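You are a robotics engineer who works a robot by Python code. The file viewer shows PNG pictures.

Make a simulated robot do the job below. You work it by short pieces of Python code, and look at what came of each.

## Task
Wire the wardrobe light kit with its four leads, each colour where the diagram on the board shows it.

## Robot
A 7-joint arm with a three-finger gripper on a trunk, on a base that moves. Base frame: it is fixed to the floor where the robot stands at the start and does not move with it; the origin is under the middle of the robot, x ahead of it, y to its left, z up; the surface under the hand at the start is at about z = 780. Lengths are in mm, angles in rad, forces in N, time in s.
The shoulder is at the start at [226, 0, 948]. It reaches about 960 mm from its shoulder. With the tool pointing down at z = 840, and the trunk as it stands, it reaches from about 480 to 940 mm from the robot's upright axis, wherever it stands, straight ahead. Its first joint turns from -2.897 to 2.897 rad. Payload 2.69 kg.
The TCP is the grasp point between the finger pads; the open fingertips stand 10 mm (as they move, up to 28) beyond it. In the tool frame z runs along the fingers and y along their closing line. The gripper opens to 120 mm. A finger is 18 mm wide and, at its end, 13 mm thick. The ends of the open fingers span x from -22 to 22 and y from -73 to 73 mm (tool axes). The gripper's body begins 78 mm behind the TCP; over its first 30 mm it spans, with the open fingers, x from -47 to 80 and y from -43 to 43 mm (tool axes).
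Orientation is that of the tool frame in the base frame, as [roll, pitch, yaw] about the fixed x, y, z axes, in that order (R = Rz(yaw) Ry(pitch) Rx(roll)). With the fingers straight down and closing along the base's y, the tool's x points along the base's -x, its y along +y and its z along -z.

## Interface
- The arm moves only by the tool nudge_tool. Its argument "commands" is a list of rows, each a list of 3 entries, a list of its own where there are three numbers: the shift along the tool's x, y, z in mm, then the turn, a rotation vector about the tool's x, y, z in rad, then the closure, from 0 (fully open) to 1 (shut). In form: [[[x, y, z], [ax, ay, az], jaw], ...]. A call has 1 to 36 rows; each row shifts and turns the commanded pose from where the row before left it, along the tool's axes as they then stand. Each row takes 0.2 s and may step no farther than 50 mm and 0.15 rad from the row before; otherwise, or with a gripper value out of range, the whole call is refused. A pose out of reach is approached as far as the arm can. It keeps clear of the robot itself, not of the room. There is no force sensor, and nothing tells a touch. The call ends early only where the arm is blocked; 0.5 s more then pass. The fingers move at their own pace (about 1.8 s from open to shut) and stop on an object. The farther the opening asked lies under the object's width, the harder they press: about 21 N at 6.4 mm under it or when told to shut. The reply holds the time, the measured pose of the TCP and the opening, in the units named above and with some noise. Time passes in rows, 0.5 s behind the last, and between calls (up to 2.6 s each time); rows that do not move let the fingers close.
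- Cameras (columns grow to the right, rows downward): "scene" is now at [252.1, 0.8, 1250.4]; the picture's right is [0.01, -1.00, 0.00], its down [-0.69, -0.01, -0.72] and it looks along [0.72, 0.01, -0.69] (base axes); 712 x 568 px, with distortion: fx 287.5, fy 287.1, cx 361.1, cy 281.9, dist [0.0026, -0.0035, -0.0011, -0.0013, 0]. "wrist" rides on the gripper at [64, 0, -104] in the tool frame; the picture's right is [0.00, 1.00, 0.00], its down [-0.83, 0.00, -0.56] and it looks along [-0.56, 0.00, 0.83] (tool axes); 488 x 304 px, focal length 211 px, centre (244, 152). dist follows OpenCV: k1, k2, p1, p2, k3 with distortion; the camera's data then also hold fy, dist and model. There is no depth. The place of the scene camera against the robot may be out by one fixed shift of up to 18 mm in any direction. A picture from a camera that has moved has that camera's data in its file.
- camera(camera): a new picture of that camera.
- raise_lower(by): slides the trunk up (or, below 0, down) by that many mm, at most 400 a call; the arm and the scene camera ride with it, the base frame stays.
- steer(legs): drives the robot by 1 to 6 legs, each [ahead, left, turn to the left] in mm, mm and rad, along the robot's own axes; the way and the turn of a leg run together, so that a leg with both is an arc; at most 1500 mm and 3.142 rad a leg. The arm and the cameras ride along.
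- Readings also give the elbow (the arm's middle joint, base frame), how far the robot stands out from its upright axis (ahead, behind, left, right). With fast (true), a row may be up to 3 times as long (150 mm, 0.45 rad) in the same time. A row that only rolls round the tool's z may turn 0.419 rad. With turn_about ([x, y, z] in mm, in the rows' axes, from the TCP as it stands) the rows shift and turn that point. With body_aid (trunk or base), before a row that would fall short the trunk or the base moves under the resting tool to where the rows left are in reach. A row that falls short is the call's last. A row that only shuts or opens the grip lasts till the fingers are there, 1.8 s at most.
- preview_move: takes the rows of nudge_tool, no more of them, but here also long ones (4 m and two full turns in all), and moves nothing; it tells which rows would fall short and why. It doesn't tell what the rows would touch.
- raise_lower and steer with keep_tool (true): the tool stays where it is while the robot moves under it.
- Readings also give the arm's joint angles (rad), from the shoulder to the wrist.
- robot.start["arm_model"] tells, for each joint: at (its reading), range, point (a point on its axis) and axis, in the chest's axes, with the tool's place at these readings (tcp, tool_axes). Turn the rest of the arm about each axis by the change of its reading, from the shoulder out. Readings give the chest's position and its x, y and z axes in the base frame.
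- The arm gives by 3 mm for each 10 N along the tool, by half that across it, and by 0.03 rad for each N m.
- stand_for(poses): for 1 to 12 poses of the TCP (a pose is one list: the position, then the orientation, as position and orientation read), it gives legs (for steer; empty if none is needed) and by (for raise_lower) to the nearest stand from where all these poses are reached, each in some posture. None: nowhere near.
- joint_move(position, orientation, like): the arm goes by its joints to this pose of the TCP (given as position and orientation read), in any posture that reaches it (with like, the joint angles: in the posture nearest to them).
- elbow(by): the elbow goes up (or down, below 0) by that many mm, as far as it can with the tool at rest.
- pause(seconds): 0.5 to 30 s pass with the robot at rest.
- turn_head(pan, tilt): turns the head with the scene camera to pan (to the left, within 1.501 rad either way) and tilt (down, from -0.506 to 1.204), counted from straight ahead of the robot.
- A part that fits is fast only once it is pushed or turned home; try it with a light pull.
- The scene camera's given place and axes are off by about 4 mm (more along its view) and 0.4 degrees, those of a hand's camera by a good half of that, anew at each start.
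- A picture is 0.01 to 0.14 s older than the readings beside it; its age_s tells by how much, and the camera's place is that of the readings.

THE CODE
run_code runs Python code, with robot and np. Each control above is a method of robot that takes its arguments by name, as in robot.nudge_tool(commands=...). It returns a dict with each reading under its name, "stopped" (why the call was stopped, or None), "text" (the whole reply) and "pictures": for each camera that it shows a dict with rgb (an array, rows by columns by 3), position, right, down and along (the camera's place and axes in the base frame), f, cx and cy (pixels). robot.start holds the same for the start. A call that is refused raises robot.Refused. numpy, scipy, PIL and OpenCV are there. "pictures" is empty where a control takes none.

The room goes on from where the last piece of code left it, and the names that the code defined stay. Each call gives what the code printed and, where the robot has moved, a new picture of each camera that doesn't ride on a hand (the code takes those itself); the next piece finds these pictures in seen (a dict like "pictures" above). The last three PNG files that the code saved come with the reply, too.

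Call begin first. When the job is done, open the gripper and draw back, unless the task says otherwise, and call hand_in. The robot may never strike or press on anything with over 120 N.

Request:
begin()

```text
The code runs in /workdir/runs/start0.
t: 0.0
position: [501.1, -142.7, 1050.9]
orientation: [3.141, 0.001, -3.14]
opening: 120.0
joint angles: [-0.649, 1.972, 0.824, 1.967, 0.843, 2.011, 1.496]
elbow: [494.4, 174.8, 1109.6]
trunk travel left (down, up): [-525.0, 88.0]
robot x, y, heading: [0.8, 2.4, 0.003]
stands out: [578.0, 306.0, 306.0, 306.0]
chest position: [126.4, -0.1, 949.0]
chest axes: [[1.0, 0.0, 0.0], [0.0, 1.0, 0.0], [0.0, 0.0, 1.0]]
head pan, tilt: [0.009, 0.764]
at 0 s; pictures: scene
```

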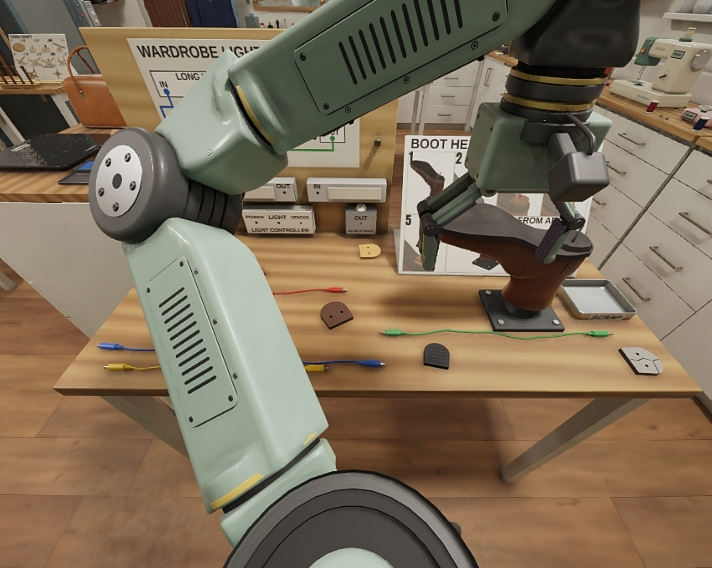

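```python
import json
from PIL import Image
s=robot.start
for k,v in s.items():
    if k!='pictures': print(k, v)
for k,v in s['pictures'].items():
    print(k,{a:b for a,b in v.items() if a!='rgb'})
r=robot.camera(camera='wrist')
print(r['text'])
p=r['pictures']['wrist']
print({a:b for a,b in p.items() if a!='rgb'})
Image.fromarray(p['rgb']).resize((976,608),Image.LANCZOS).save('w.png')
```

```text
stopped None
text t: 0.0
position: [501.1, -142.7, 1050.9]
orientation: [3.141, 0.001, -3.14]
opening: 120.0
joint angles: [-0.649, 1.972, 0.824, 1.967, 0.843, 2.011, 1.496]
elbow: [494.4, 174.8, 1109.6]
trunk travel left (down, up): [-525.0, 88.0]
robot x, y, heading: [0.8, 2.4, 0.003]
stands out: [578.0, 306.0, 306.0, 306.0]
chest position: [126.4, -0.1, 949.0]
chest axes: [[1.0, 0.0, 0.0], [0.0, 1.0, 0.0], [0.0, 0.0, 1.0]]
head pan, tilt: [0.009, 0.764]
t 0.0
position [501.1, -142.7, 1050.9]
orientation [3.141, 0.001, -3.14]
opening 120.0
joint angles [-0.649, 1.972, 0.824, 1.967, 0.843, 2.011, 1.496]
elbow [494.4, 174.8, 1109.6]
trunk travel left (down, up) [-525.0, 88.0]
robot x, y, heading [0.8, 2.4, 0.003]
stands out [578.0, 306.0, 306.0, 306.0]
chest position [126.4, -0.1, 949.0]
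chest axes [[1.0, 0.0, 0.0], [0.0, 1.0, 0.0], [0.0, 0.0, 1.0]]
head pan, tilt [0.009, 0.764]
arm_model {'at': [-0.64979, 1.97292, 0.82432, 1.96681, 0.84299, 2.00992, 1.49575], 'range': [[-2.86234, 2.86234], [-1.15192, 2.16421], [-2.56563, 2.56563], [0.03491, 2.56563], [-2.86234, 2.86234], [-2.00713, 2.00713], [-3.00197, 3.00197]], 'point': [[100.0, 0.0, 100.0], [100.0, 0.0, 0.0], [179.1, 60.1, 42.3], [372.0, 174.1, 163.0], [391.1, 78.2, 233.2], [374.5, -142.7, 337.4], [374.5, -142.8, 267.4]], 'axis': [[0.0, 0.0, -1.0], [0.605, -0.7962, 0.0], [0.7327, 0.5567, 0.3914], [0.6396, -0.3669, -0.6755], [-0.0681, -0.9023, 0.4256], [0.9972, -0.0752, 0.0002], [0.0001, -0.0005, -1.0]], 'slides': [False, False, False, False, False, False, False], 'tcp': [374.5, -142.8, 102.0], 'tool_axes': [[-1.0, 0.0003, -0.0001], [0.0003, 1.0, -0.0005], [0.0001, -0.0005, -1.0]]}
scene {'position': array([2.5210e+02, 8.0000e-01, 1.2504e+03]), 'right': array([ 0.0089, -1.    ,  0.    ]), 'down': array([-0.6925, -0.0061, -0.7214]), 'along': array([ 0.7213,  0.0064, -0.6926]), 'f': 287.5, 'cx': 361.1, 'cy': 281.9, 'fy': 287.1, 'dist': array([ 0.0026, -0.0035, -0.0011, -0.0013,  0.    ]), 'model': 'radial', 'age_s': 0.035}
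wrist {'position': array([ 437.7, -143.6, 1153. ]), 'right': array([-5.6e-03,  1.0e+00, -3.0e-04]), 'down': array([0.8304, 0.0048, 0.557 ]), 'along': array([ 0.557 ,  0.0029, -0.8305]), 'f': 211.4, 'cx': 244.0, 'cy': 152.0, 'age_s': 0.022}
taken
{'position': array([ 437.7, -143.6, 1153. ]), 'right': array([-5.6e-03,  1.0e+00, -3.0e-04]), 'down': array([0.8304, 0.0048, 0.557 ]), 'along': array([ 0.557 ,  0.0029, -0.8305]), 'f': 211.4, 'cx': 244.0, 'cy': 152.0, 'age_s': 0.022}
at 0 s; pictures: w.png
```

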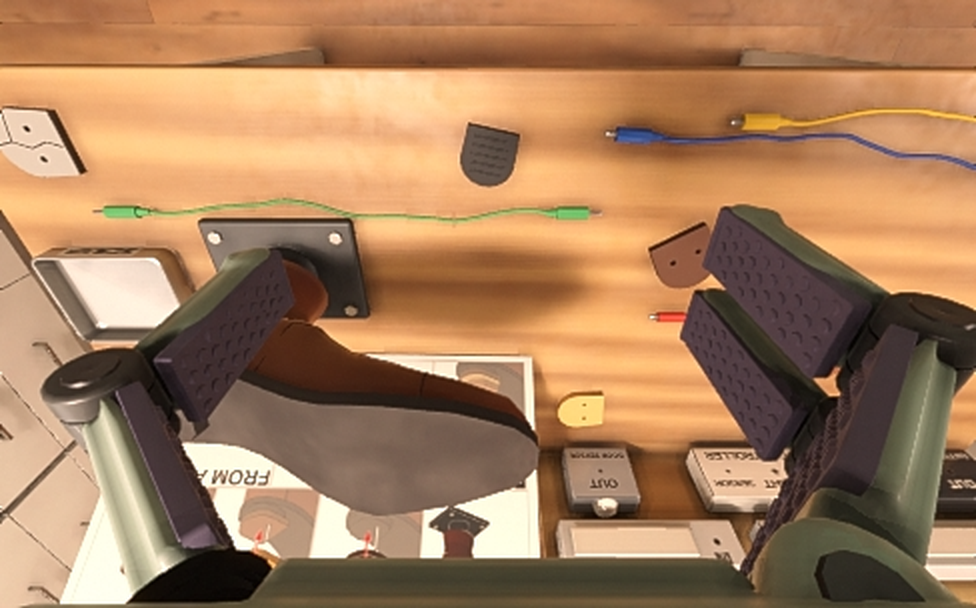

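```python
import cv2
from scipy.spatial.transform import Rotation as Rot
np.set_printoptions(precision=3,suppress=True,linewidth=150)
def ray(p,u,v):
    if 'dist' in p:
        K=np.array([[p['f'],0,p['cx']],[0,p.get('fy',p['f']),p['cy']],[0,0,1]])
        x,y=cv2.undistortPoints(np.array([[[u,v]]],float),K,np.array(p['dist'],float))[0,0]
    else:
        x,y=(u-p['cx'])/p['f'],(v-p['cy'])/p['f']
    d=np.array(p['right'])*x+np.array(p['down'])*y+np.array(p['along'])
    return np.array(p['position'],float),d/np.linalg.norm(d)
def hit(p,u,v,val=780,ax=2):
    o,d=ray(p,u,v); return o+d*(val-o[ax])/d[ax]
def proj(p,X):
    X=np.atleast_2d(np.array(X,float))-np.array(p['position'])
    c=np.stack([X@p['right'],X@p['down'],X@p['along']],1)
    if 'dist' in p:
        K=np.array([[p['f'],0,p['cx']],[0,p.get('fy',p['f']),p['cy']],[0,0,1]])
        return cv2.projectPoints(c,np.zeros(3),np.zeros(3),K,np.array(p['dist'],float))[0][:,0].squeeze()
    return np.stack([p['cx']+p['f']*c[:,0]/c[:,2],p['cy']+p['f']*c[:,1]/c[:,2]],1).squeeze()
def tri(obs):
    A=np.zeros((3,3));b=np.zeros(3)
    for p,u,v in obs:
        o,d=ray(p,u,v);M=np.eye(3)-np.outer(d,d);A+=M;b+=M@o
    X=np.linalg.solve(A,b)
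    return X,[np.round(proj(p,X)-[u,v],1) for p,u,v in obs]
S0=robot.start['pictures']['scene']
for n,(u,v) in dict(tl=(55,388),tr=(702,392),g1=(392,333),g2=(600,334),b1=(108,347),b2=(372,363),y1=(115,367),y2=(315,368),r1=(336,290),boardbot=(380,237),sign=(398,274),bootplate=(492,330),bootplate2=(480,290)).items():
    print(n,hit(S0,u,v))
for n,(u,v) in dict(g1=(573/2,213/2),g2=(122/2,212/2),b2=(635/2,135/2),y2=(760/2,122/2),r1=(670/2,317/2)).items():
    print(n,hit(p,u,v))
print(tri([(S0,392,333),(p,573/2,213/2)]))
print(tri([(S0,360,226),(p,600/2,470/2)]))
Image.fromarray(S0['rgb']).resize((1424,1136),Image.LANCZOS).save('s.png')
```

```text
tl [474.905 523.752 780.   ]
tr [ 475.886 -576.551  780.   ]
g1 [595.2   -57.796 780.   ]
g2 [ 595.691 -472.058  780.   ]
b1 [557.479 485.672 780.   ]
b2 [528.003 -16.705 780.   ]
y1 [515.674 446.082 780.   ]
y2 [517.103  86.062 780.   ]
r1 [714.6    62.494 780.   ]
boardbot [925.568 -46.584 780.   ]
sign [770.557 -84.386 780.   ]
bootplate [ 604.141 -259.754  780.   ]
bootplate2 [ 717.352 -268.266  780.   ]
g1 [585.71  -63.969 780.   ]
g2 [ 587.127 -482.242  780.   ]
b2 [516.72  -20.123 780.   ]
y2 [505.975  80.858 780.   ]
r1 [703.692  55.17  780.   ]
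(array([589.185, -60.615, 781.658]), [array([1.7, 2. ]), array([1.7, 2.1])])
(array([939.199,   9.797, 806.026]), [array([0.1, 0.4]), array([0.1, 0.3])])
at 0 s; pictures: s.png
```

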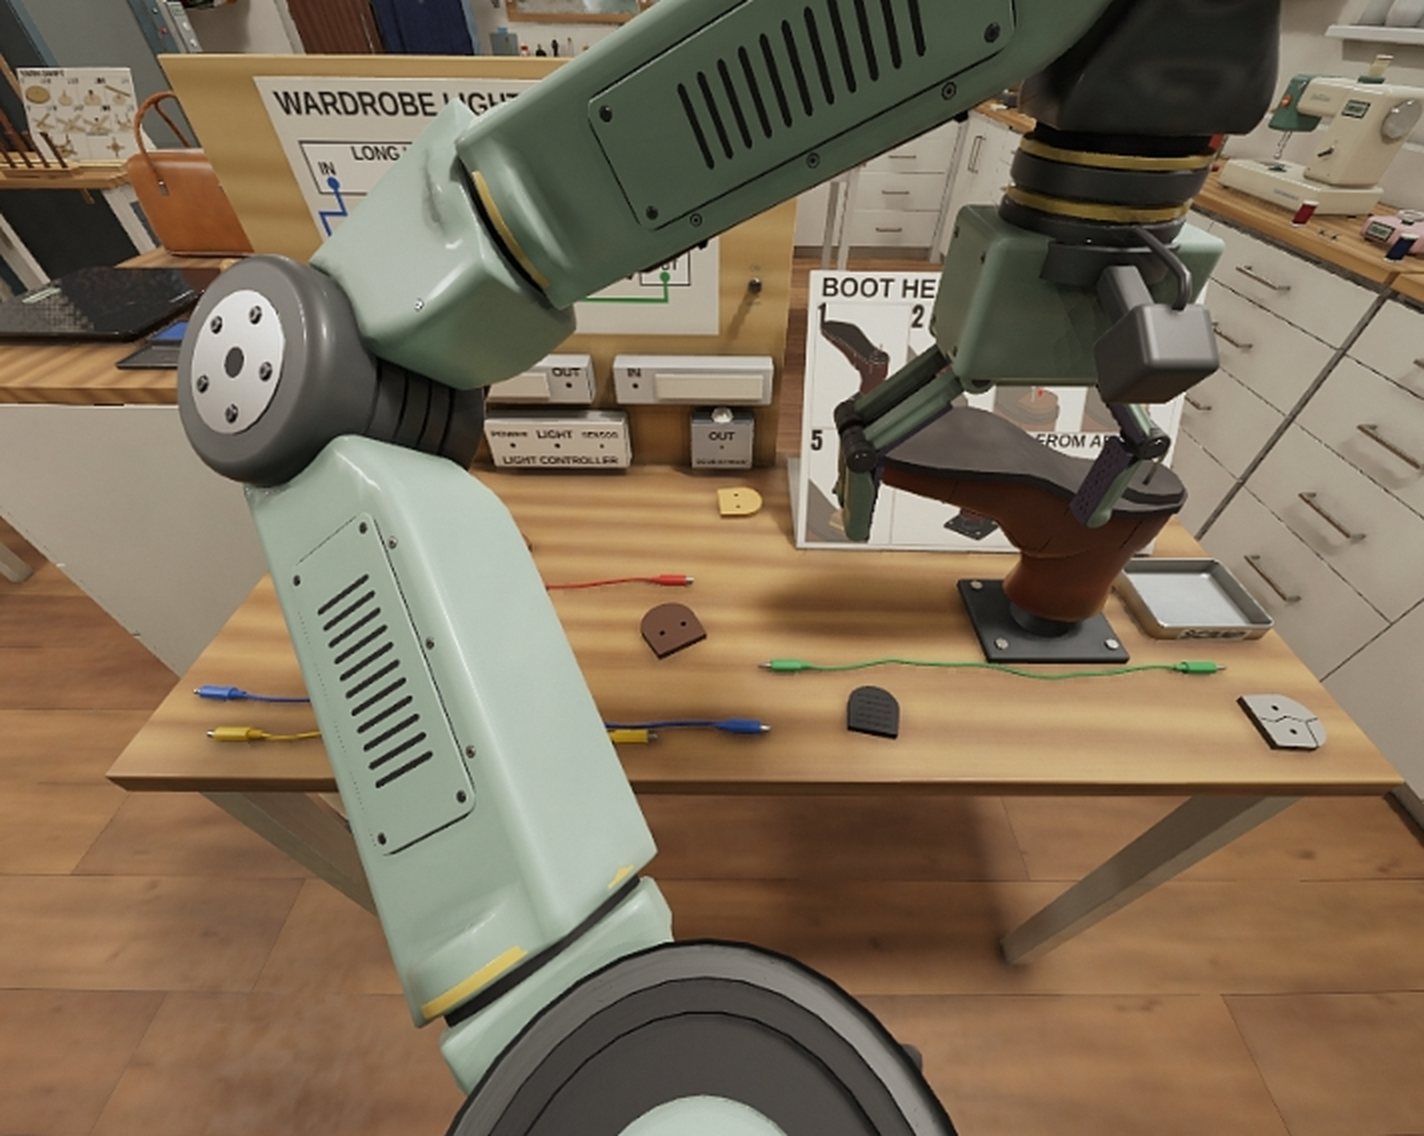

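```python
ST={'r':robot.start,'jaw':0.0}
def Rof(o): return Rot.from_euler('xyz',o).as_matrix()
def eul(R): return Rot.from_matrix(R).as_euler('xyz')
def upd(r):
    if 'position' in r: ST['r']=r
    return r
def cur(): 
    r=ST['r']; return np.array(r['position'],float),Rof(r['orientation'])
R0=np.diag([-1.,1,-1])
def RT(yaw=0,tilt=0,roll=0):
    # yaw (deg): direction in which the plug/ -x tool points; tilt: fingers swung forward
    return Rot.from_euler('z',yaw,degrees=True).as_matrix()@Rot.from_euler('x',roll,degrees=True).as_matrix()@Rot.from_euler('y',-tilt,degrees=True).as_matrix()@R0
def mkrows(P0,Ra,wps,jaw,step=40,ast=0.12):
    rows=[];P=P0.copy();R=Ra.copy()
    for P1,R1 in wps:
        P1=np.array(P1,float)
        if R1 is None: R1=R
        rv=Rot.from_matrix(R.T@R1).as_rotvec()
        n=max(1,int(np.ceil(np.linalg.norm(P1-P)/step)),int(np.ceil(np.linalg.norm(rv)/ast)))
        d=(P1-P)/n
        for i in range(n):
            rows.append([[float(a) for a in R.T@d],[float(a) for a in rv/n],float(jaw)])
            R=R@Rot.from_rotvec(rv/n).as_matrix()
        P=P1
    return rows
def brief(r):
    P,R=cur()
    print('t',r.get('t'),'pos',P,'ori',r.get('orientation'),'open',r.get('opening'),'q',r.get('joint angles'),'elbow',r.get('elbow'),'stopped',r.get('stopped'))
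def prev(wps,jaw=None):
    P,R=cur(); rows=mkrows(P,R,wps,ST['jaw'] if jaw is None else jaw,step=200,ast=0.5)
    r=robot.preview_move(commands=rows); print(r['text']); return r
print(RT(0,30))
prev([([520,0,1080],RT(0,0)),([600,150,1080],RT(0,45))])
am=robot.start['arm_model']
def fk(q,chest=np.array([126.4,0,949.])):
    T=np.eye(4);pts=[]
    for i in range(7):
        a=np.array(am['axis'][i]);a/=np.linalg.norm(a);pt=np.array(am['point'][i])
        pts.append((T@np.r_[pt,1])[:3]+chest)
        Ri=Rot.from_rotvec(a*(q[i]-am['at'][i])).as_matrix()
        Ti=np.eye(4);Ti[:3,:3]=Ri;Ti[:3,3]=pt-Ri@pt
        T=T@Ti
    return (T@np.r_[am['tcp'],1])[:3]+chest, T[:3,:3]@np.array(am['tool_axes']).T, np.array(pts)
print(fk(am['at']))
print(fk(np.zeros(7)))
```

```text
[[-0.866  0.     0.5  ]
 [ 0.     1.     0.   ]
 [-0.5    0.    -0.866]]
every row is in reach
(array([ 500.9, -142.8, 1051. ]), array([[-1.   ,  0.   ,  0.   ],
       [ 0.   ,  1.   , -0.001],
       [-0.   , -0.001, -1.   ]]), array([[ 226.4,    0. , 1049. ],
       [ 226.4,    0. ,  949. ],
       [ 305.5,   60.1,  991.3],
       [ 498.4,  174.1, 1112. ],
       [ 517.5,   78.2, 1182.2],
       [ 500.9, -142.7, 1286.4],
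       [ 500.9, -142.8, 1216.4]]))
(array([226.44 ,  -0.014,  -6.336]), array([[-1.,  0., -0.],
       [ 0.,  1.,  0.],
       [ 0.,  0., -1.]]), array([[ 226.4  ,    0.   , 1049.   ],
       [ 226.4  ,    0.   ,  949.   ],
       [ 226.446,   -0.004,  841.027],
       [ 261.758,   -0.034,  588.98 ],
       [ 226.552,   -0.023,  473.87 ],
       [ 226.53 ,   -0.108,  229.064],
       [ 226.462,   -0.103,  159.064]]))
at 0 s; pictures: scene
```

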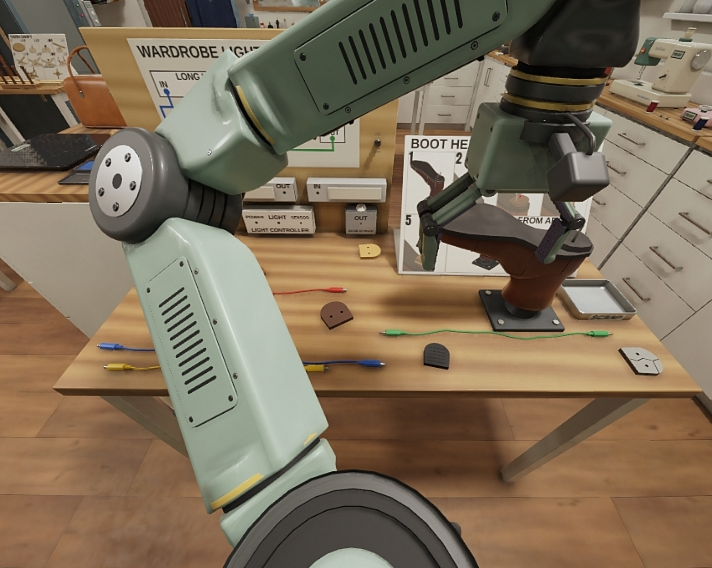

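```python
def go(wps,jaw=None,step=40,ast=0.12,quiet=False,**kw):
    if jaw is not None: ST['jaw']=jaw
    P,R=cur(); rows=mkrows(P,R,wps,ST['jaw'],step,ast)
    for i in range(0,len(rows),36):
        r=upd(robot.nudge_tool(commands=rows[i:i+36],**kw))
        if r['stopped']: break
    if not quiet or r['stopped']: brief(r)
    return r
def wrist(name=None,sc=2,rot=True):
    p=robot.camera(camera='wrist')['pictures']['wrist']
    if name:
        im=Image.fromarray(p['rgb']).resize((488*sc,304*sc),Image.LANCZOS)
        (im.rotate(180) if rot else im).save(name)
    return p
def scene(name=None,sc=2):
    p=robot.camera(camera='scene')['pictures']['scene']
    if name: Image.fromarray(p['rgb']).resize((712*sc,568*sc),Image.LANCZOS).save(name)
    return p
r=go([([520,0,1080],RT(0,0)),([620,200,1080],RT(0,30))])
print(r['text'])
W1=wrist('w.png')
```

```text
t 2.5 pos [ 618.4  199.6 1079. ] ori [-3.135, 0.518, 3.138] open 120.0 q [-1.525, 1.787, 0.759, 1.892, 1.314, 1.78, 2.625] elbow [264.6, 345.7, 1048.7] stopped None
t: 2.5
position: [618.4, 199.6, 1079.0]
orientation: [-3.135, 0.518, 3.138]
opening: 120.0
joint angles: [-1.525, 1.787, 0.759, 1.892, 1.314, 1.78, 2.625]
elbow: [264.6, 345.7, 1048.7]
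joints allow a turn about the tool's z of: [0.349, -1.92]
trunk travel left (down, up): [-525.0, 88.0]
robot x, y, heading: [0.8, 2.4, 0.003]
stands out: [644.0, 306.0, 413.0, 306.0]
chest position: [126.4, -0.2, 949.1]
chest axes: [[1.0, -0.0001, 0.0], [0.0001, 1.0, 0.0002], [0.0, -0.0002, 1.0]]
head pan, tilt: [0.009, 0.764]
at 2 s; pictures: scene, w.png
```

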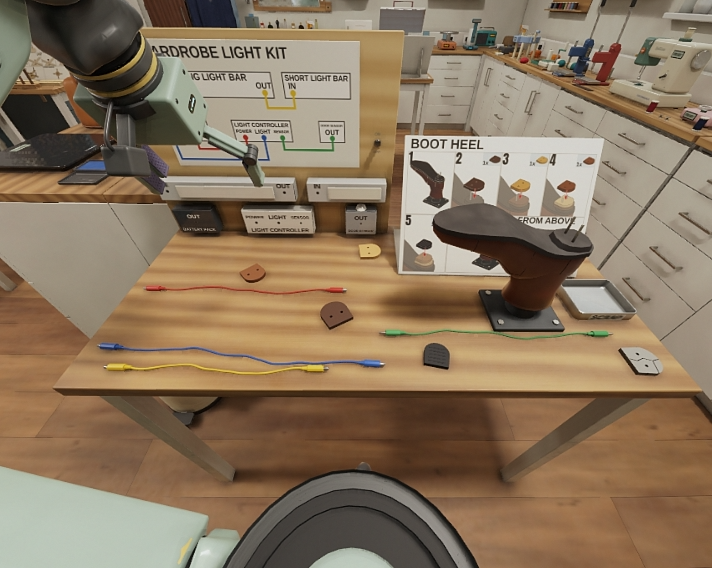

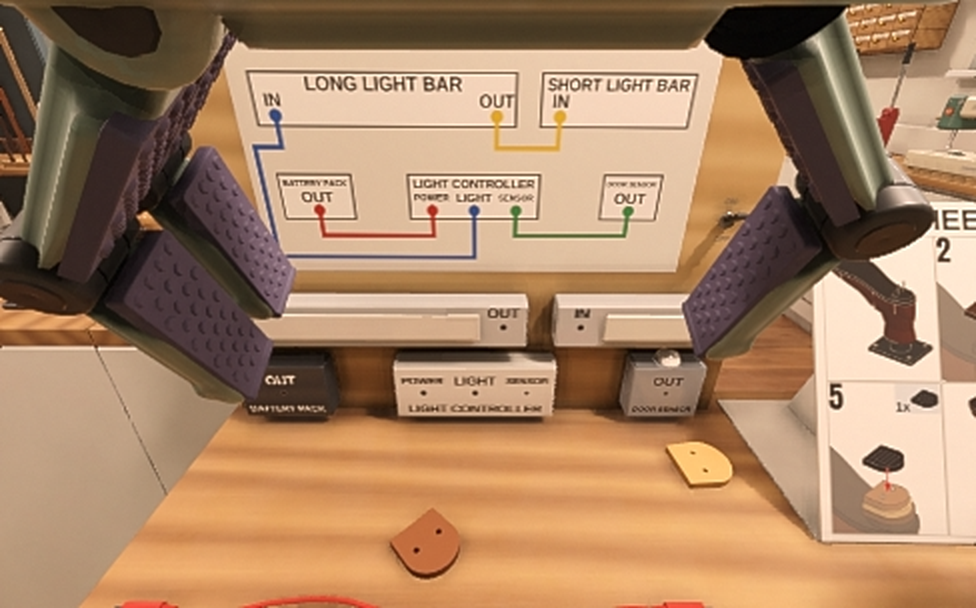

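```python
S1=seen['scene']
def crop(p,box,sc,name=None,rot=False,grid=None):
    im=Image.fromarray(p['rgb'])
    if rot: im=im.rotate(180)
    im=im.crop(box).resize(((box[2]-box[0])*sc,(box[3]-box[1])*sc),Image.BICUBIC)
    if name: im.save(name)
    return im
def wuv(x,y,sc=2,off=(0,0)):
    # from rotated, scaled picture coords to raw pixel (centre convention)
    u=(x+0.5)/sc-0.5+off[0]; v=(y+0.5)/sc-0.5+off[1]
    return 487-u,303-v
crop(S1,(140,160,400,250),5,'a.png')
crop(S1,(85,270,405,385),4,'b.png')
crop(S1,(370,260,670,385),4,'c.png')
```

```text
at 2 s; pictures: a.png, b.png, c.png
```

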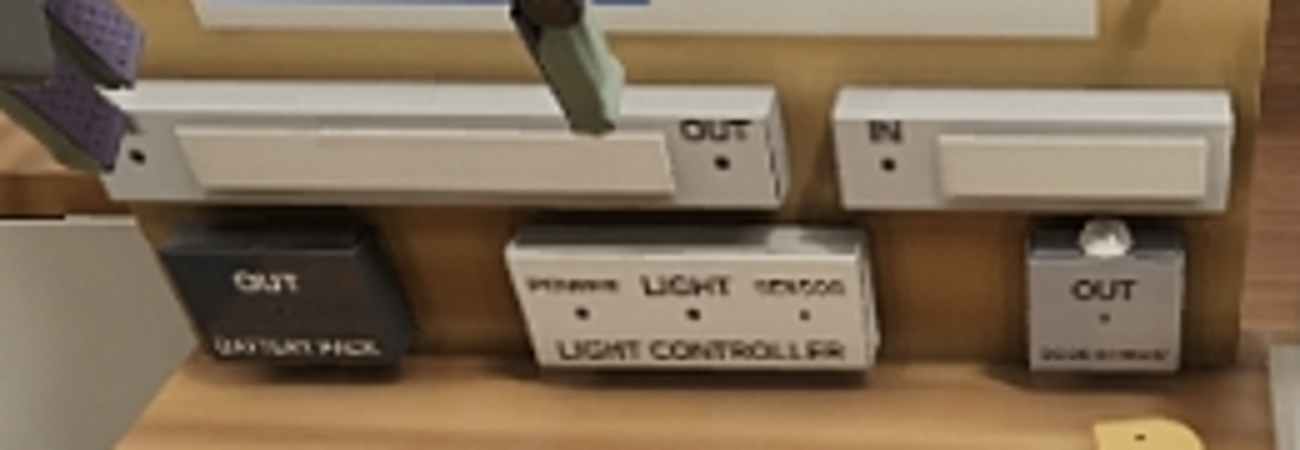

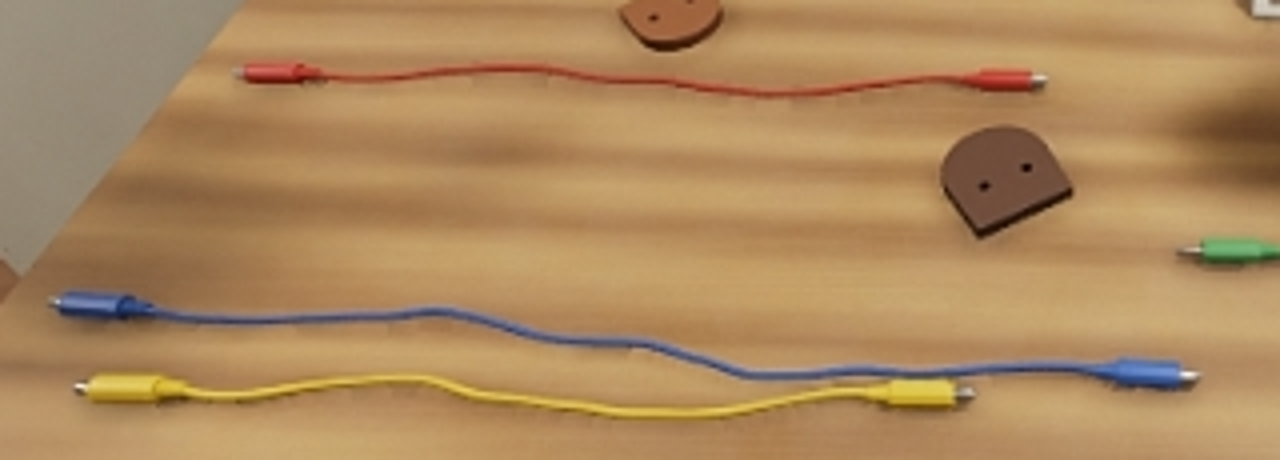

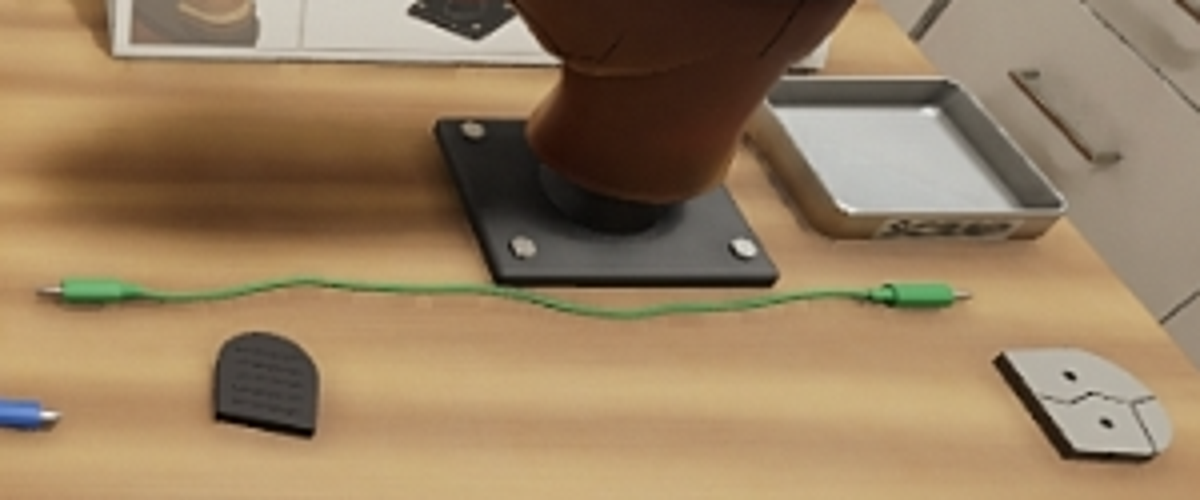

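```python
def suv(x,y,box,sc): return (x+0.5)/sc-0.5+box[0],(y+0.5)/sc-0.5+box[1]
bx=(140,160)
SK={}
for n,a,b in [('Lout',(721,162),(503,327)),('Sin',(888,164),(580,327)),('pow',(583,313),(423,393)),('light',(693,314),(475,393)),('sens',(805,315),(527,393)),('door',(1105,318),(662,395))]:
    X,e=tri([(S1,*suv(*a,bx,5)),(W1,*wuv(*b))]);SK[n]=X;print(n,X,e)
print(hit(S1,*suv(138,156,bx,5),SK['Lout'][0],0),hit(S1,*suv(282,311,bx,5),SK['pow'][0],0))
r=upd(robot.nudge_tool(commands=[[[0,0,0],[0,0,0],0.9]]));ST['jaw']=0.9;brief(r)
W2=wrist('w.png')
S2=scene()
crop(S2,(100,60,300,220),5,'a.png')
```

```text
Lout [860.316 181.677 942.45 ] [array([-0.2,  1.8]), array([-0.4,  2. ])]
Sin [868.224 107.257 938.088] [array([-0.2,  1.7]), array([-0.3,  1.9])]
pow [846.829 258.838 873.292] [array([-0.4,  0.9]), array([-0.6,  1.1])]
light [852.691 207.977 869.098] [array([-0.4,  1. ]), array([-0.5,  1.2])]
sens [858.872 155.196 864.677] [array([-0.4,  1.1]), array([-0.4,  1.3])]
door [874.793   8.561 851.865] [array([-0.5,  1.8]), array([-0.5,  2.1])]
[860.316 443.495 947.961] [846.829 401.501 875.85 ]
t 4.0 pos [ 619.2  199.3 1078.6] ori [-3.138, 0.519, -3.141] open 11.9 q [-1.525, 1.787, 0.761, 1.894, 1.316, 1.78, 2.621] elbow [264.6, 345.7, 1048.7] stopped None
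at 4 s; pictures: scene, w.png, a.png
```

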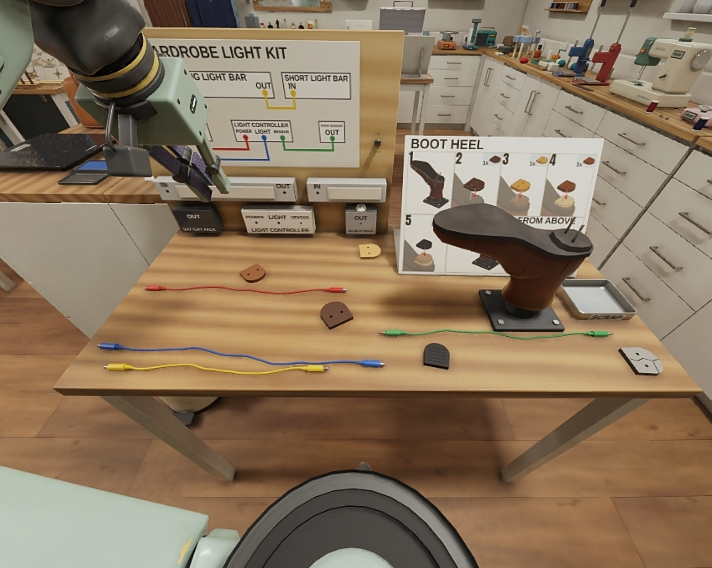

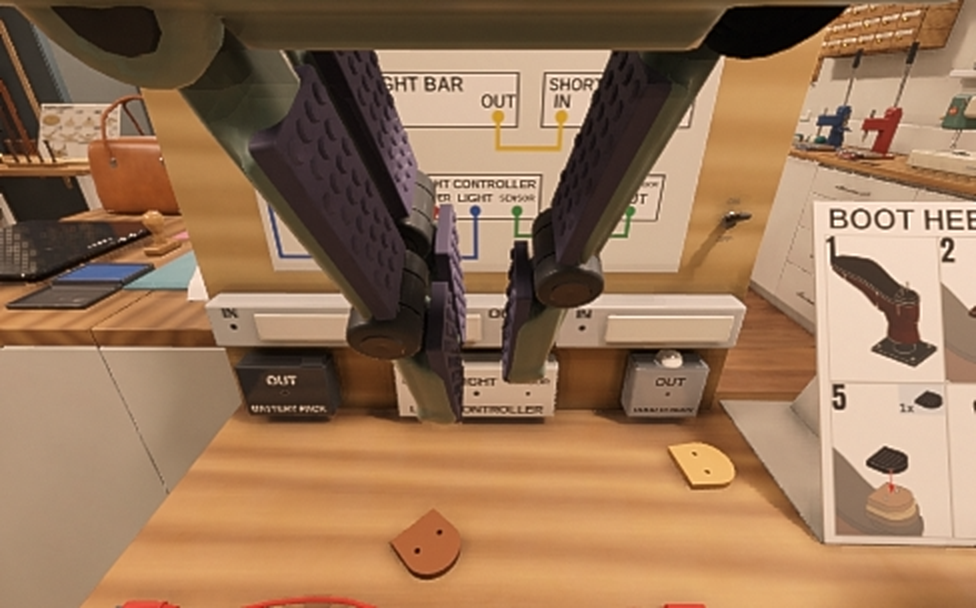

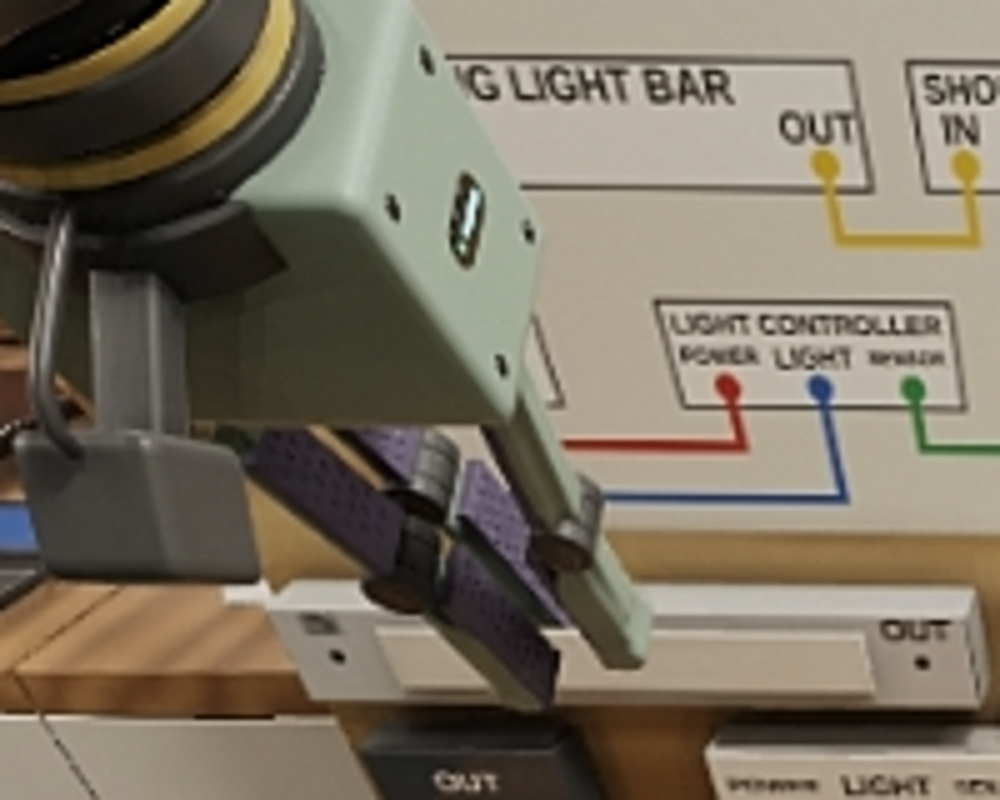

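```python
print('toe',tri([(S1,433,222),(p,537/2,455/2)]))
V={}
def view(key,P,R,jaw=None,name=None,sc=2):
    r=go([(P,R)],jaw=jaw)
    upd(robot.pause(seconds=0.5))
    V[key]=wrist(name,sc); V[key]['tcp']=cur()
    return V[key]
r=upd(robot.nudge_tool(commands=[[[0,0,0],[0,0,0],0.0]]));ST['jaw']=0.0
view('a',[680,120,960],RT(0,30),name='a.png')
view('b',[680,320,960],RT(0,30),name='b.png')
```

```text
toe (array([ 653.801, -112.677,  996.343]), [array([0.3, 1.7]), array([0.6, 2.4])])
t 7.1 pos [681.5 120.5 959.9] ori [-3.14, 0.526, -3.141] open 120.2 q [-1.396, 1.71, 1.026, 2.107, 1.525, 1.574, 2.386] elbow [316.5, 343.5, 1016.5] stopped None
t 9.1 pos [680.6 320.4 959. ] ori [3.14, 0.527, -3.14] open 120.2 q [-1.581, 1.604, 1.03, 1.772, 1.538, 1.578, 2.932] elbow [254.2, 356.7, 975.5] stopped None
at 10 s; pictures: scene, a.png, b.png
```

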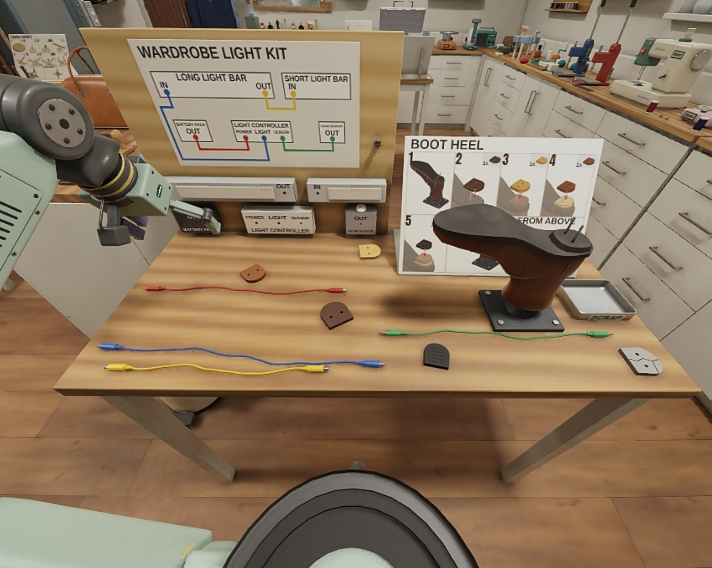

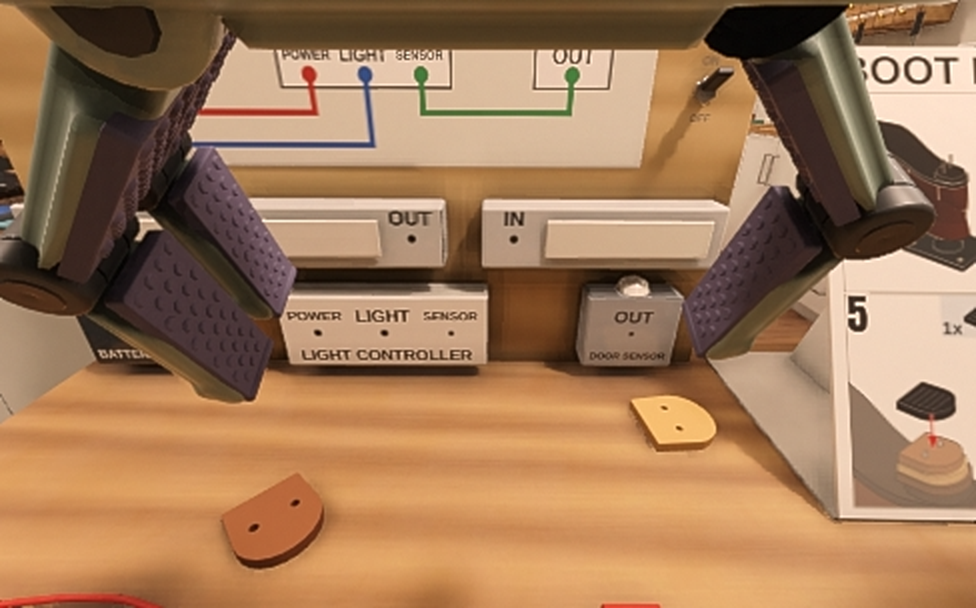

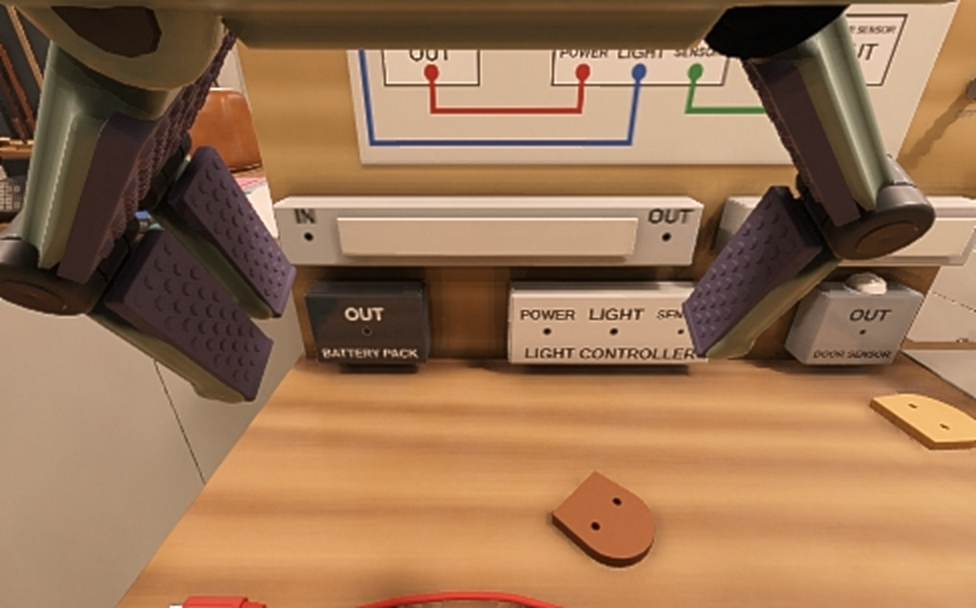

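```python
def blob(p,u,v,rad=4,it=3):
    g=p['rgb'].astype(float).mean(2)
    for _ in range(it):
        yy,xx=np.mgrid[0:g.shape[0],0:g.shape[1]]
        d=np.hypot(xx-u,yy-v)
        ring=(d>rad)&(d<=rad+1.5); bg=np.median(g[ring])
        m=d<=rad
        w=np.clip(bg-g[m],0,None); w=np.clip(w-0.25*w.max(),0,None)
        u=(xx[m]*w).sum()/w.sum(); v=(yy[m]*w).sum()/w.sum()
    return u,v
V['w1']=W1;V['w2']=W2
OBS={'Lout':[('w1',503,327),('a',411,239),('b',666,237)],
'Sin':[('w1',580,327),('w2',581,327),('a',513,239)],
'pow':[('w1',423,393),('a',318,333),('b',547,331)],
'light':[('w1',475,393),('a',385,333),('b',614,331)],
'sens':[('w1',527,393),('a',451,333),('b',680,331)],
'door':[('w1',662,395),('a',631,334),('b',863,332)],
'Lin':[('w2',233,327),('b',308,237)],
'bat':[('w2',282,395),('b',367,331)]}
OB={}
for n,l in OBS.items():
    OB[n]=[(k,*blob(V[k],*wuv(x,y),rad=2.5)) for k,x,y in l]
    X,e=tri([(V[k],u,v) for k,u,v in OB[n]]);SK[n]=X;print(n,X,e)
for k in V:
    if 'tcp' in V[k]:
        P,R=V[k]['tcp'];pp=V[k]
        print(k,R.T@(pp['position']-P),R.T@pp['right'],R.T@pp['down'],R.T@pp['along'])
```

```text
Lout [895.178 181.092 917.845] [array([ 0.2, -0.1]), array([-0.2,  0.3]), array([-0.1, -0.2])]
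Sin [894.484 100.985 917.864] [array([ 0.5, -0.2]), array([-0.3,  0.1]), array([-0.2,  0.1])]
pow [894.609 269.041 832.78 ] [array([ 0.2, -0.1]), array([-0.2,  0.3]), array([-0.1, -0.2])]
light [894.746 210.932 832.831] [array([ 0.3, -0. ]), array([-0.2,  0.2]), array([-0.1, -0.2])]
sens [895.053 152.817 832.586] [array([ 0.2, -0.1]), array([-0.2,  0.3]), array([-0.1, -0.2])]
door [895.184  -4.823 832.847] [array([0.4, 0.1]), array([-0.3,  0.2]), array([-0.1, -0.3])]
Lin [891.108 460.114 918.71 ] [array([0.1, 0.1]), array([-0.1, -0.1])]
bat [891.25  425.049 834.135] [array([0.1, 0.1]), array([-0.1, -0.1])]
a [  63.628    1.466 -103.21 ] [ 0.004  1.    -0.   ] [-0.83   0.003 -0.558] [-0.558  0.003  0.83 ]
b [  63.081    0.041 -103.349] [0.005 1.    0.001] [-0.831  0.005 -0.557] [-0.557  0.001  0.831]
at 10 s; pictures: none, as the robot has not moved
```

```python
def totool(p,P,R):
    q=dict(p);q['position']=R.T@(np.array(p['position'])-P)
    for k in('right','down','along'): q[k]=R.T@np.array(p[k])
    return q
P2=np.array([619.2,199.3,1078.6]);R2=Rof([-3.138,0.519,-3.141])
S2t=totool(S2,P2,R2)
for n,a in dict(toprear=(350,215),botfront=(545,240),botrear=(510,420)).items():
    print(n,hit(S2t,*suv(*a,(100,60),5),-43,1))
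print('tip',hit(S2t,*suv(620,668,(100,60),5),-16,1))
print('red dot',tri([(V['a'],*wuv(309,74)),(V['b'],*wuv(583,72)),(W1,*wuv(432,210))]))
print('green dot',tri([(V['a'],*wuv(421,75)),(V['b'],*wuv(696,72)),(W1,*wuv(516,210))]))
for n,a in dict(bartopfront=(690,208),barbot=(690,264),difftop=(630,218),diffbot=(630,256),ctltop=(560,288),ctlbot=(560,362)).items():
    print(n,hit(V['b'],*wuv(*a),895,0))
print('diff',tri([(V['a'],*wuv(378,227)),(V['b'],*wuv(636,225))]))
print('boardbot',hit(V['b'],*wuv(470,359)))
print('switch',tri([(V['a'],*wuv(728,72)),(W1,*wuv(745,217))]))
print('signcorner',hit(V['a'],*wuv(838,519)), hit(V['a'],*wuv(712,352)))
print('signtop',tri([(S1,405,135),(W1,*wuv(814,202))]))
print('boardtop',hit(seen['scene'],404,31,930,0),hit(seen['scene'],81,28,930,0))
crop(V['b'],(130,80,370,200),5,'a.png',rot=True)
```

```text
toprear [  31.077  -43.    -150.354]
botfront [ -15.096  -43.    -103.554]
botrear [  28.695  -43.    -103.408]
tip [ 17.409 -16.     -3.832]
red dot (array([ 924.259,  251.932, 1032.554]), [array([-0.3,  0.3]), array([ 0.1, -0. ]), array([ 0.2, -0.2])])
green dot (array([ 924.567,  169.974, 1032.611]), [array([-0.5,  0.5]), array([ 0.1, -0. ]), array([ 0.4, -0.4])])
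bartopfront [895.    167.352 940.578]
barbot [895.    157.816 895.352]
difftop [895.    211.623 932.782]
diffbot [895.    207.039 902.006]
ctltop [895.    260.769 873.828]
ctlbot [895.    255.154 800.574]
diff (array([894.273, 206.399, 927.14 ]), [array([0. , 0.2]), array([ 0. , -0.3])])
boardbot [930.189 338.439 780.   ]
switch (array([ 899.718,  -41.235, 1033.997]), [array([-0.8,  0.3]), array([ 0.6, -0.1])])
signcorner [754.438 -99.554 780.   ] [ 948.288 -113.03   780.   ]
signtop (array([ 878.03 ,  -83.379, 1057.668]), [array([0.1, 2.3]), array([-0.1,  2.5])])
boardtop [ 930.     -69.886 1218.712] [ 930.     505.011 1223.085]
at 10 s; pictures: a.png
```

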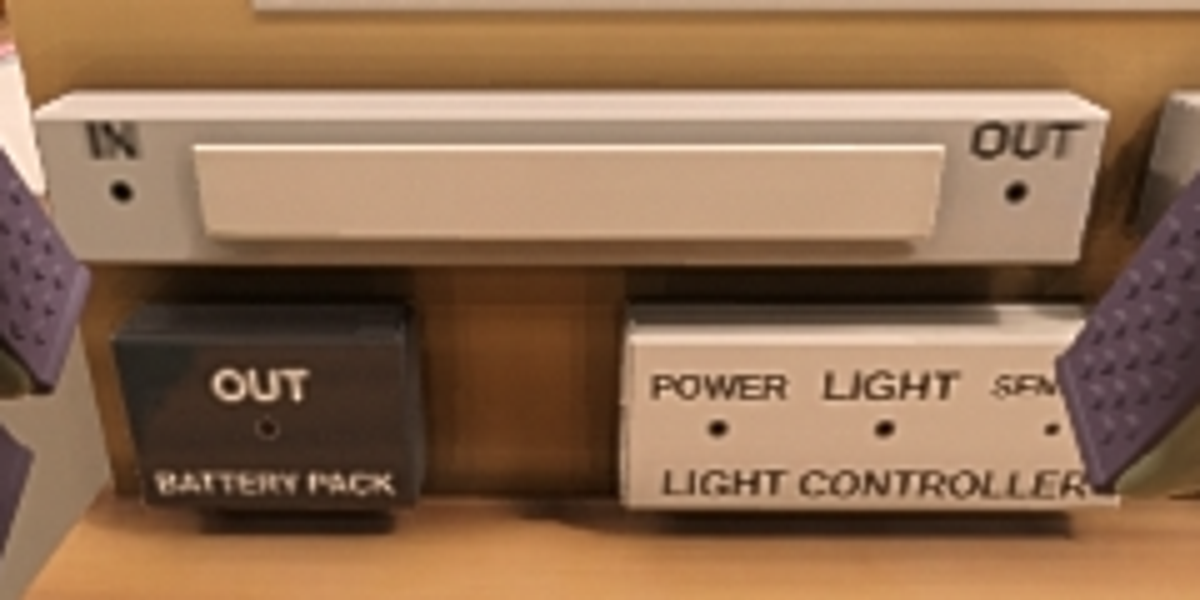

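```python
ty=np.array([0.80,0.0,-0.6]); tz=np.array([0,-1.,0]); tx=np.cross(ty,tz)
Rp=np.stack([tx,ty,tz],1);print(Rp)
print(prev([([600,200,1020],RT(0,20)),([560,150,1030],RT(60,0)),([540,0,1040],Rp)]) is None)
ty=-ty; tx=np.cross(ty,tz); Rp2=np.stack([tx,ty,tz],1)
print(Rp2)
print(prev([([600,200,1020],RT(0,20)),([560,150,1030],RT(60,0)),([540,0,1040],Rp2)]) is None)
```

```text
[[-0.6  0.8  0. ]
 [-0.   0.  -1. ]
 [-0.8 -0.6  0. ]]
every row is in reach
False
[[ 0.6 -0.8  0. ]
 [ 0.  -0.  -1. ]
 [ 0.8  0.6  0. ]]
every row is in reach
False
at 10 s; pictures: scene
```

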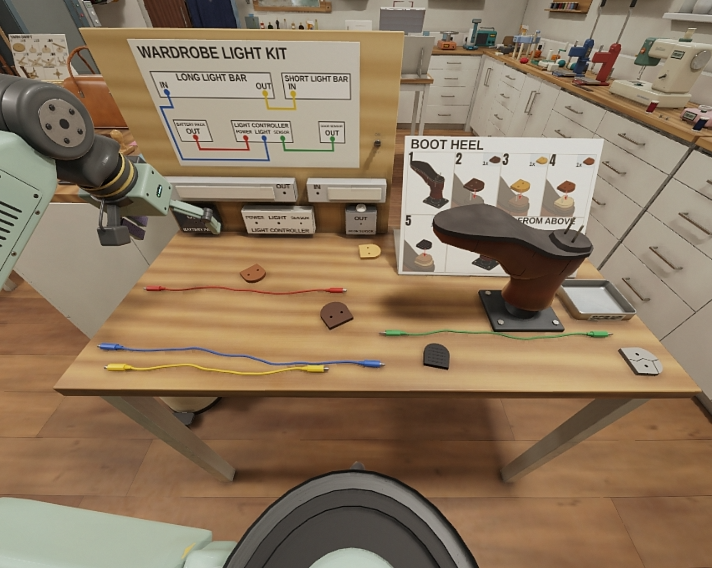

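```python
r=go([([600,200,1030],RT(0,20)),([560,150,1050],RT(60,0)),([500,-20,1070],Rp2)],jaw=0.9)
upd(robot.pause(seconds=0.5))
S3=scene(); S3['tcp']=cur()
uv=proj(S3,cur()[0]);print(uv)
crop(S3,(80,120,440,380),4,'a.png')
```

```text
t 13.0 pos [ 563.5  155.6 1050.8] ori [-3.125, 0.03, -2.189] open 11.6 q [-1.468, 1.979, 0.922, 1.824, 0.984, 2.009, 1.562] elbow [287.7, 317.4, 1109.3] stopped None
[240.476 223.877]
at 13 s; pictures: scene, a.png
```

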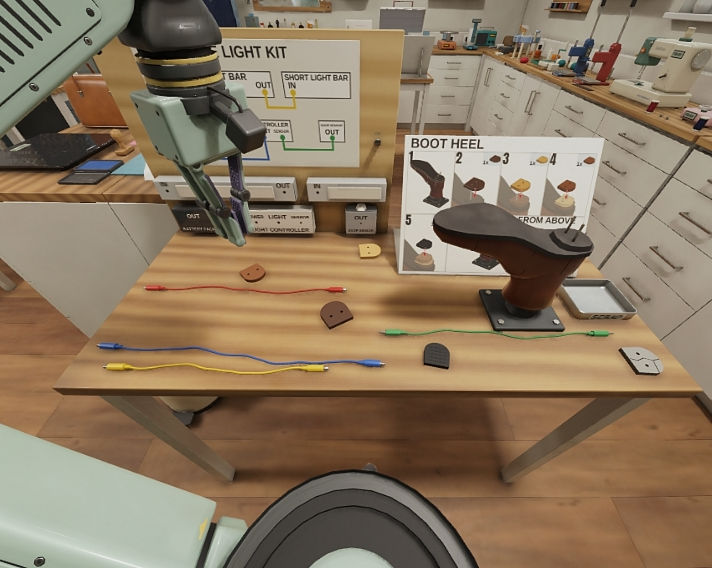

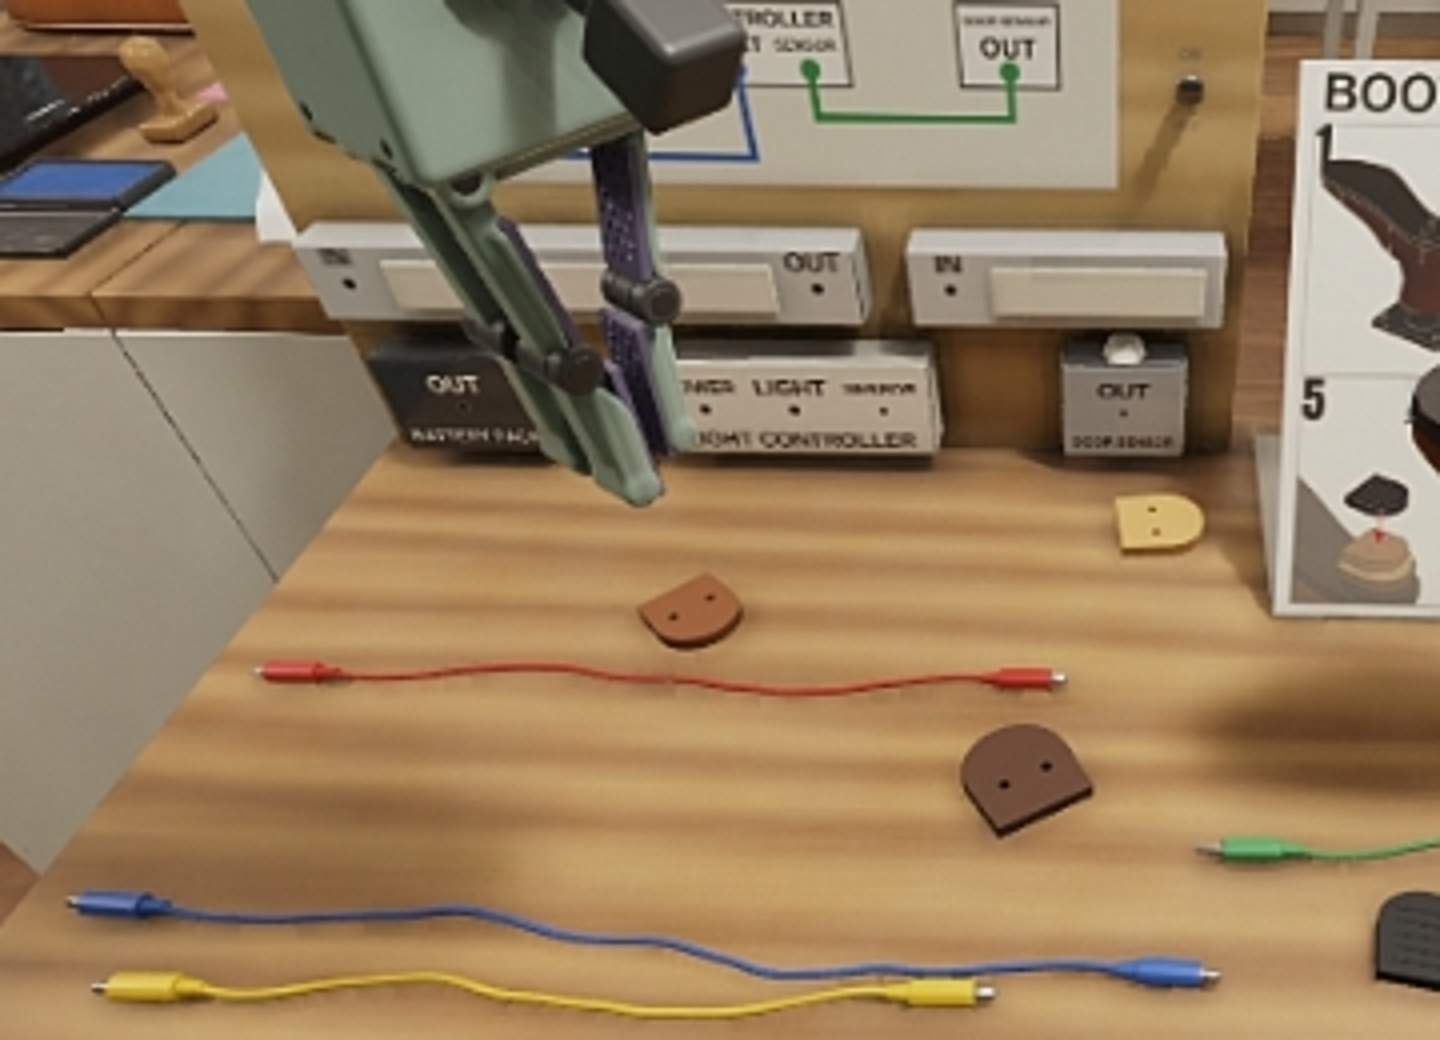

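```python
print(r['text'])
def go(wps,jaw=None,step=40,ast=0.12,quiet=False,**kw):
    if jaw is not None: ST['jaw']=jaw
    P,R=cur(); rows=mkrows(P,R,wps,ST['jaw'],step,ast)
    for i in range(0,len(rows),36):
        r=upd(robot.nudge_tool(commands=rows[i:i+36],**kw))
        if r['stopped'] or 'short' in r['text']: break
    Pn,Rn=cur(); 
    Rt=[w[1] for w in wps if w[1] is not None]; Rt=Rt[-1] if Rt else R
    e=np.linalg.norm(Pn-np.array(wps[-1][0])); ea=np.linalg.norm(Rot.from_matrix(Rn.T@Rt).as_rotvec())
    r['ok']=e<5 and ea<0.04 and not r['stopped']
    if not r['ok']: print('!!! off by',e,ea,'\n',r['text'])
    elif not quiet: brief(r)
    return r
r=go([([500,-20,1070],Rp2)],jaw=0.9)
upd(robot.pause(seconds=0.5))
S3=scene(); S3['tcp']=cur()
uv=proj(S3,cur()[0]);print(uv)
crop(S3,(140,150,460,380),4,'a.png')
```

```text
t: 13.0
position: [563.5, 155.6, 1050.8]
orientation: [-3.125, 0.03, -2.189]
opening: 11.6
joint angles: [-1.468, 1.979, 0.922, 1.824, 0.984, 2.009, 1.562]
elbow: [287.7, 317.4, 1109.3]
out of reach, approached as far as the arm can: row 15 (row 15: the arm would meet the robot's body; short by 7.0 mm and 0.105 rad)
joints allow a turn about the tool's z of: [1.396, 0.0]
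trunk travel left (down, up): [-525.0, 88.0]
robot x, y, heading: [0.8, 2.4, 0.003]
stands out: [610.0, 306.0, 392.0, 306.0]
chest position: [126.2, -0.4, 946.6]
chest axes: [[1.0, 0.0, 0.0], [0.0, 1.0, 0.0], [0.0, 0.0, 1.0]]
head pan, tilt: [0.009, 0.764]
!!! off by 187.73377426558068 1.9541970343908097 
 t: 13.7
position: [563.5, 155.6, 1050.6]
orientation: [-3.126, 0.031, -2.191]
opening: 11.6
joint angles: [-1.468, 1.979, 0.922, 1.824, 0.984, 2.009, 1.564]
elbow: [287.7, 317.4, 1109.3]
out of reach, approached as far as the arm can: row 1 (row 1: the arm would meet the robot's body; short by 12.0 mm and 0.122 rad)
joints allow a turn about the tool's z of: [1.396, 0.0]
trunk travel left (down, up): [-525.0, 88.0]
robot x, y, heading: [0.8, 2.4, 0.003]
stands out: [610.0, 306.0, 392.0, 306.0]
chest position: [126.2, -0.4, 946.6]
chest axes: [[1.0, 0.0, 0.0], [0.0, 1.0, 0.0], [0.0, 0.0, 1.0]]
head pan, tilt: [0.009, 0.764]
[240.42  223.945]
at 14 s; pictures: scene, a.png
```

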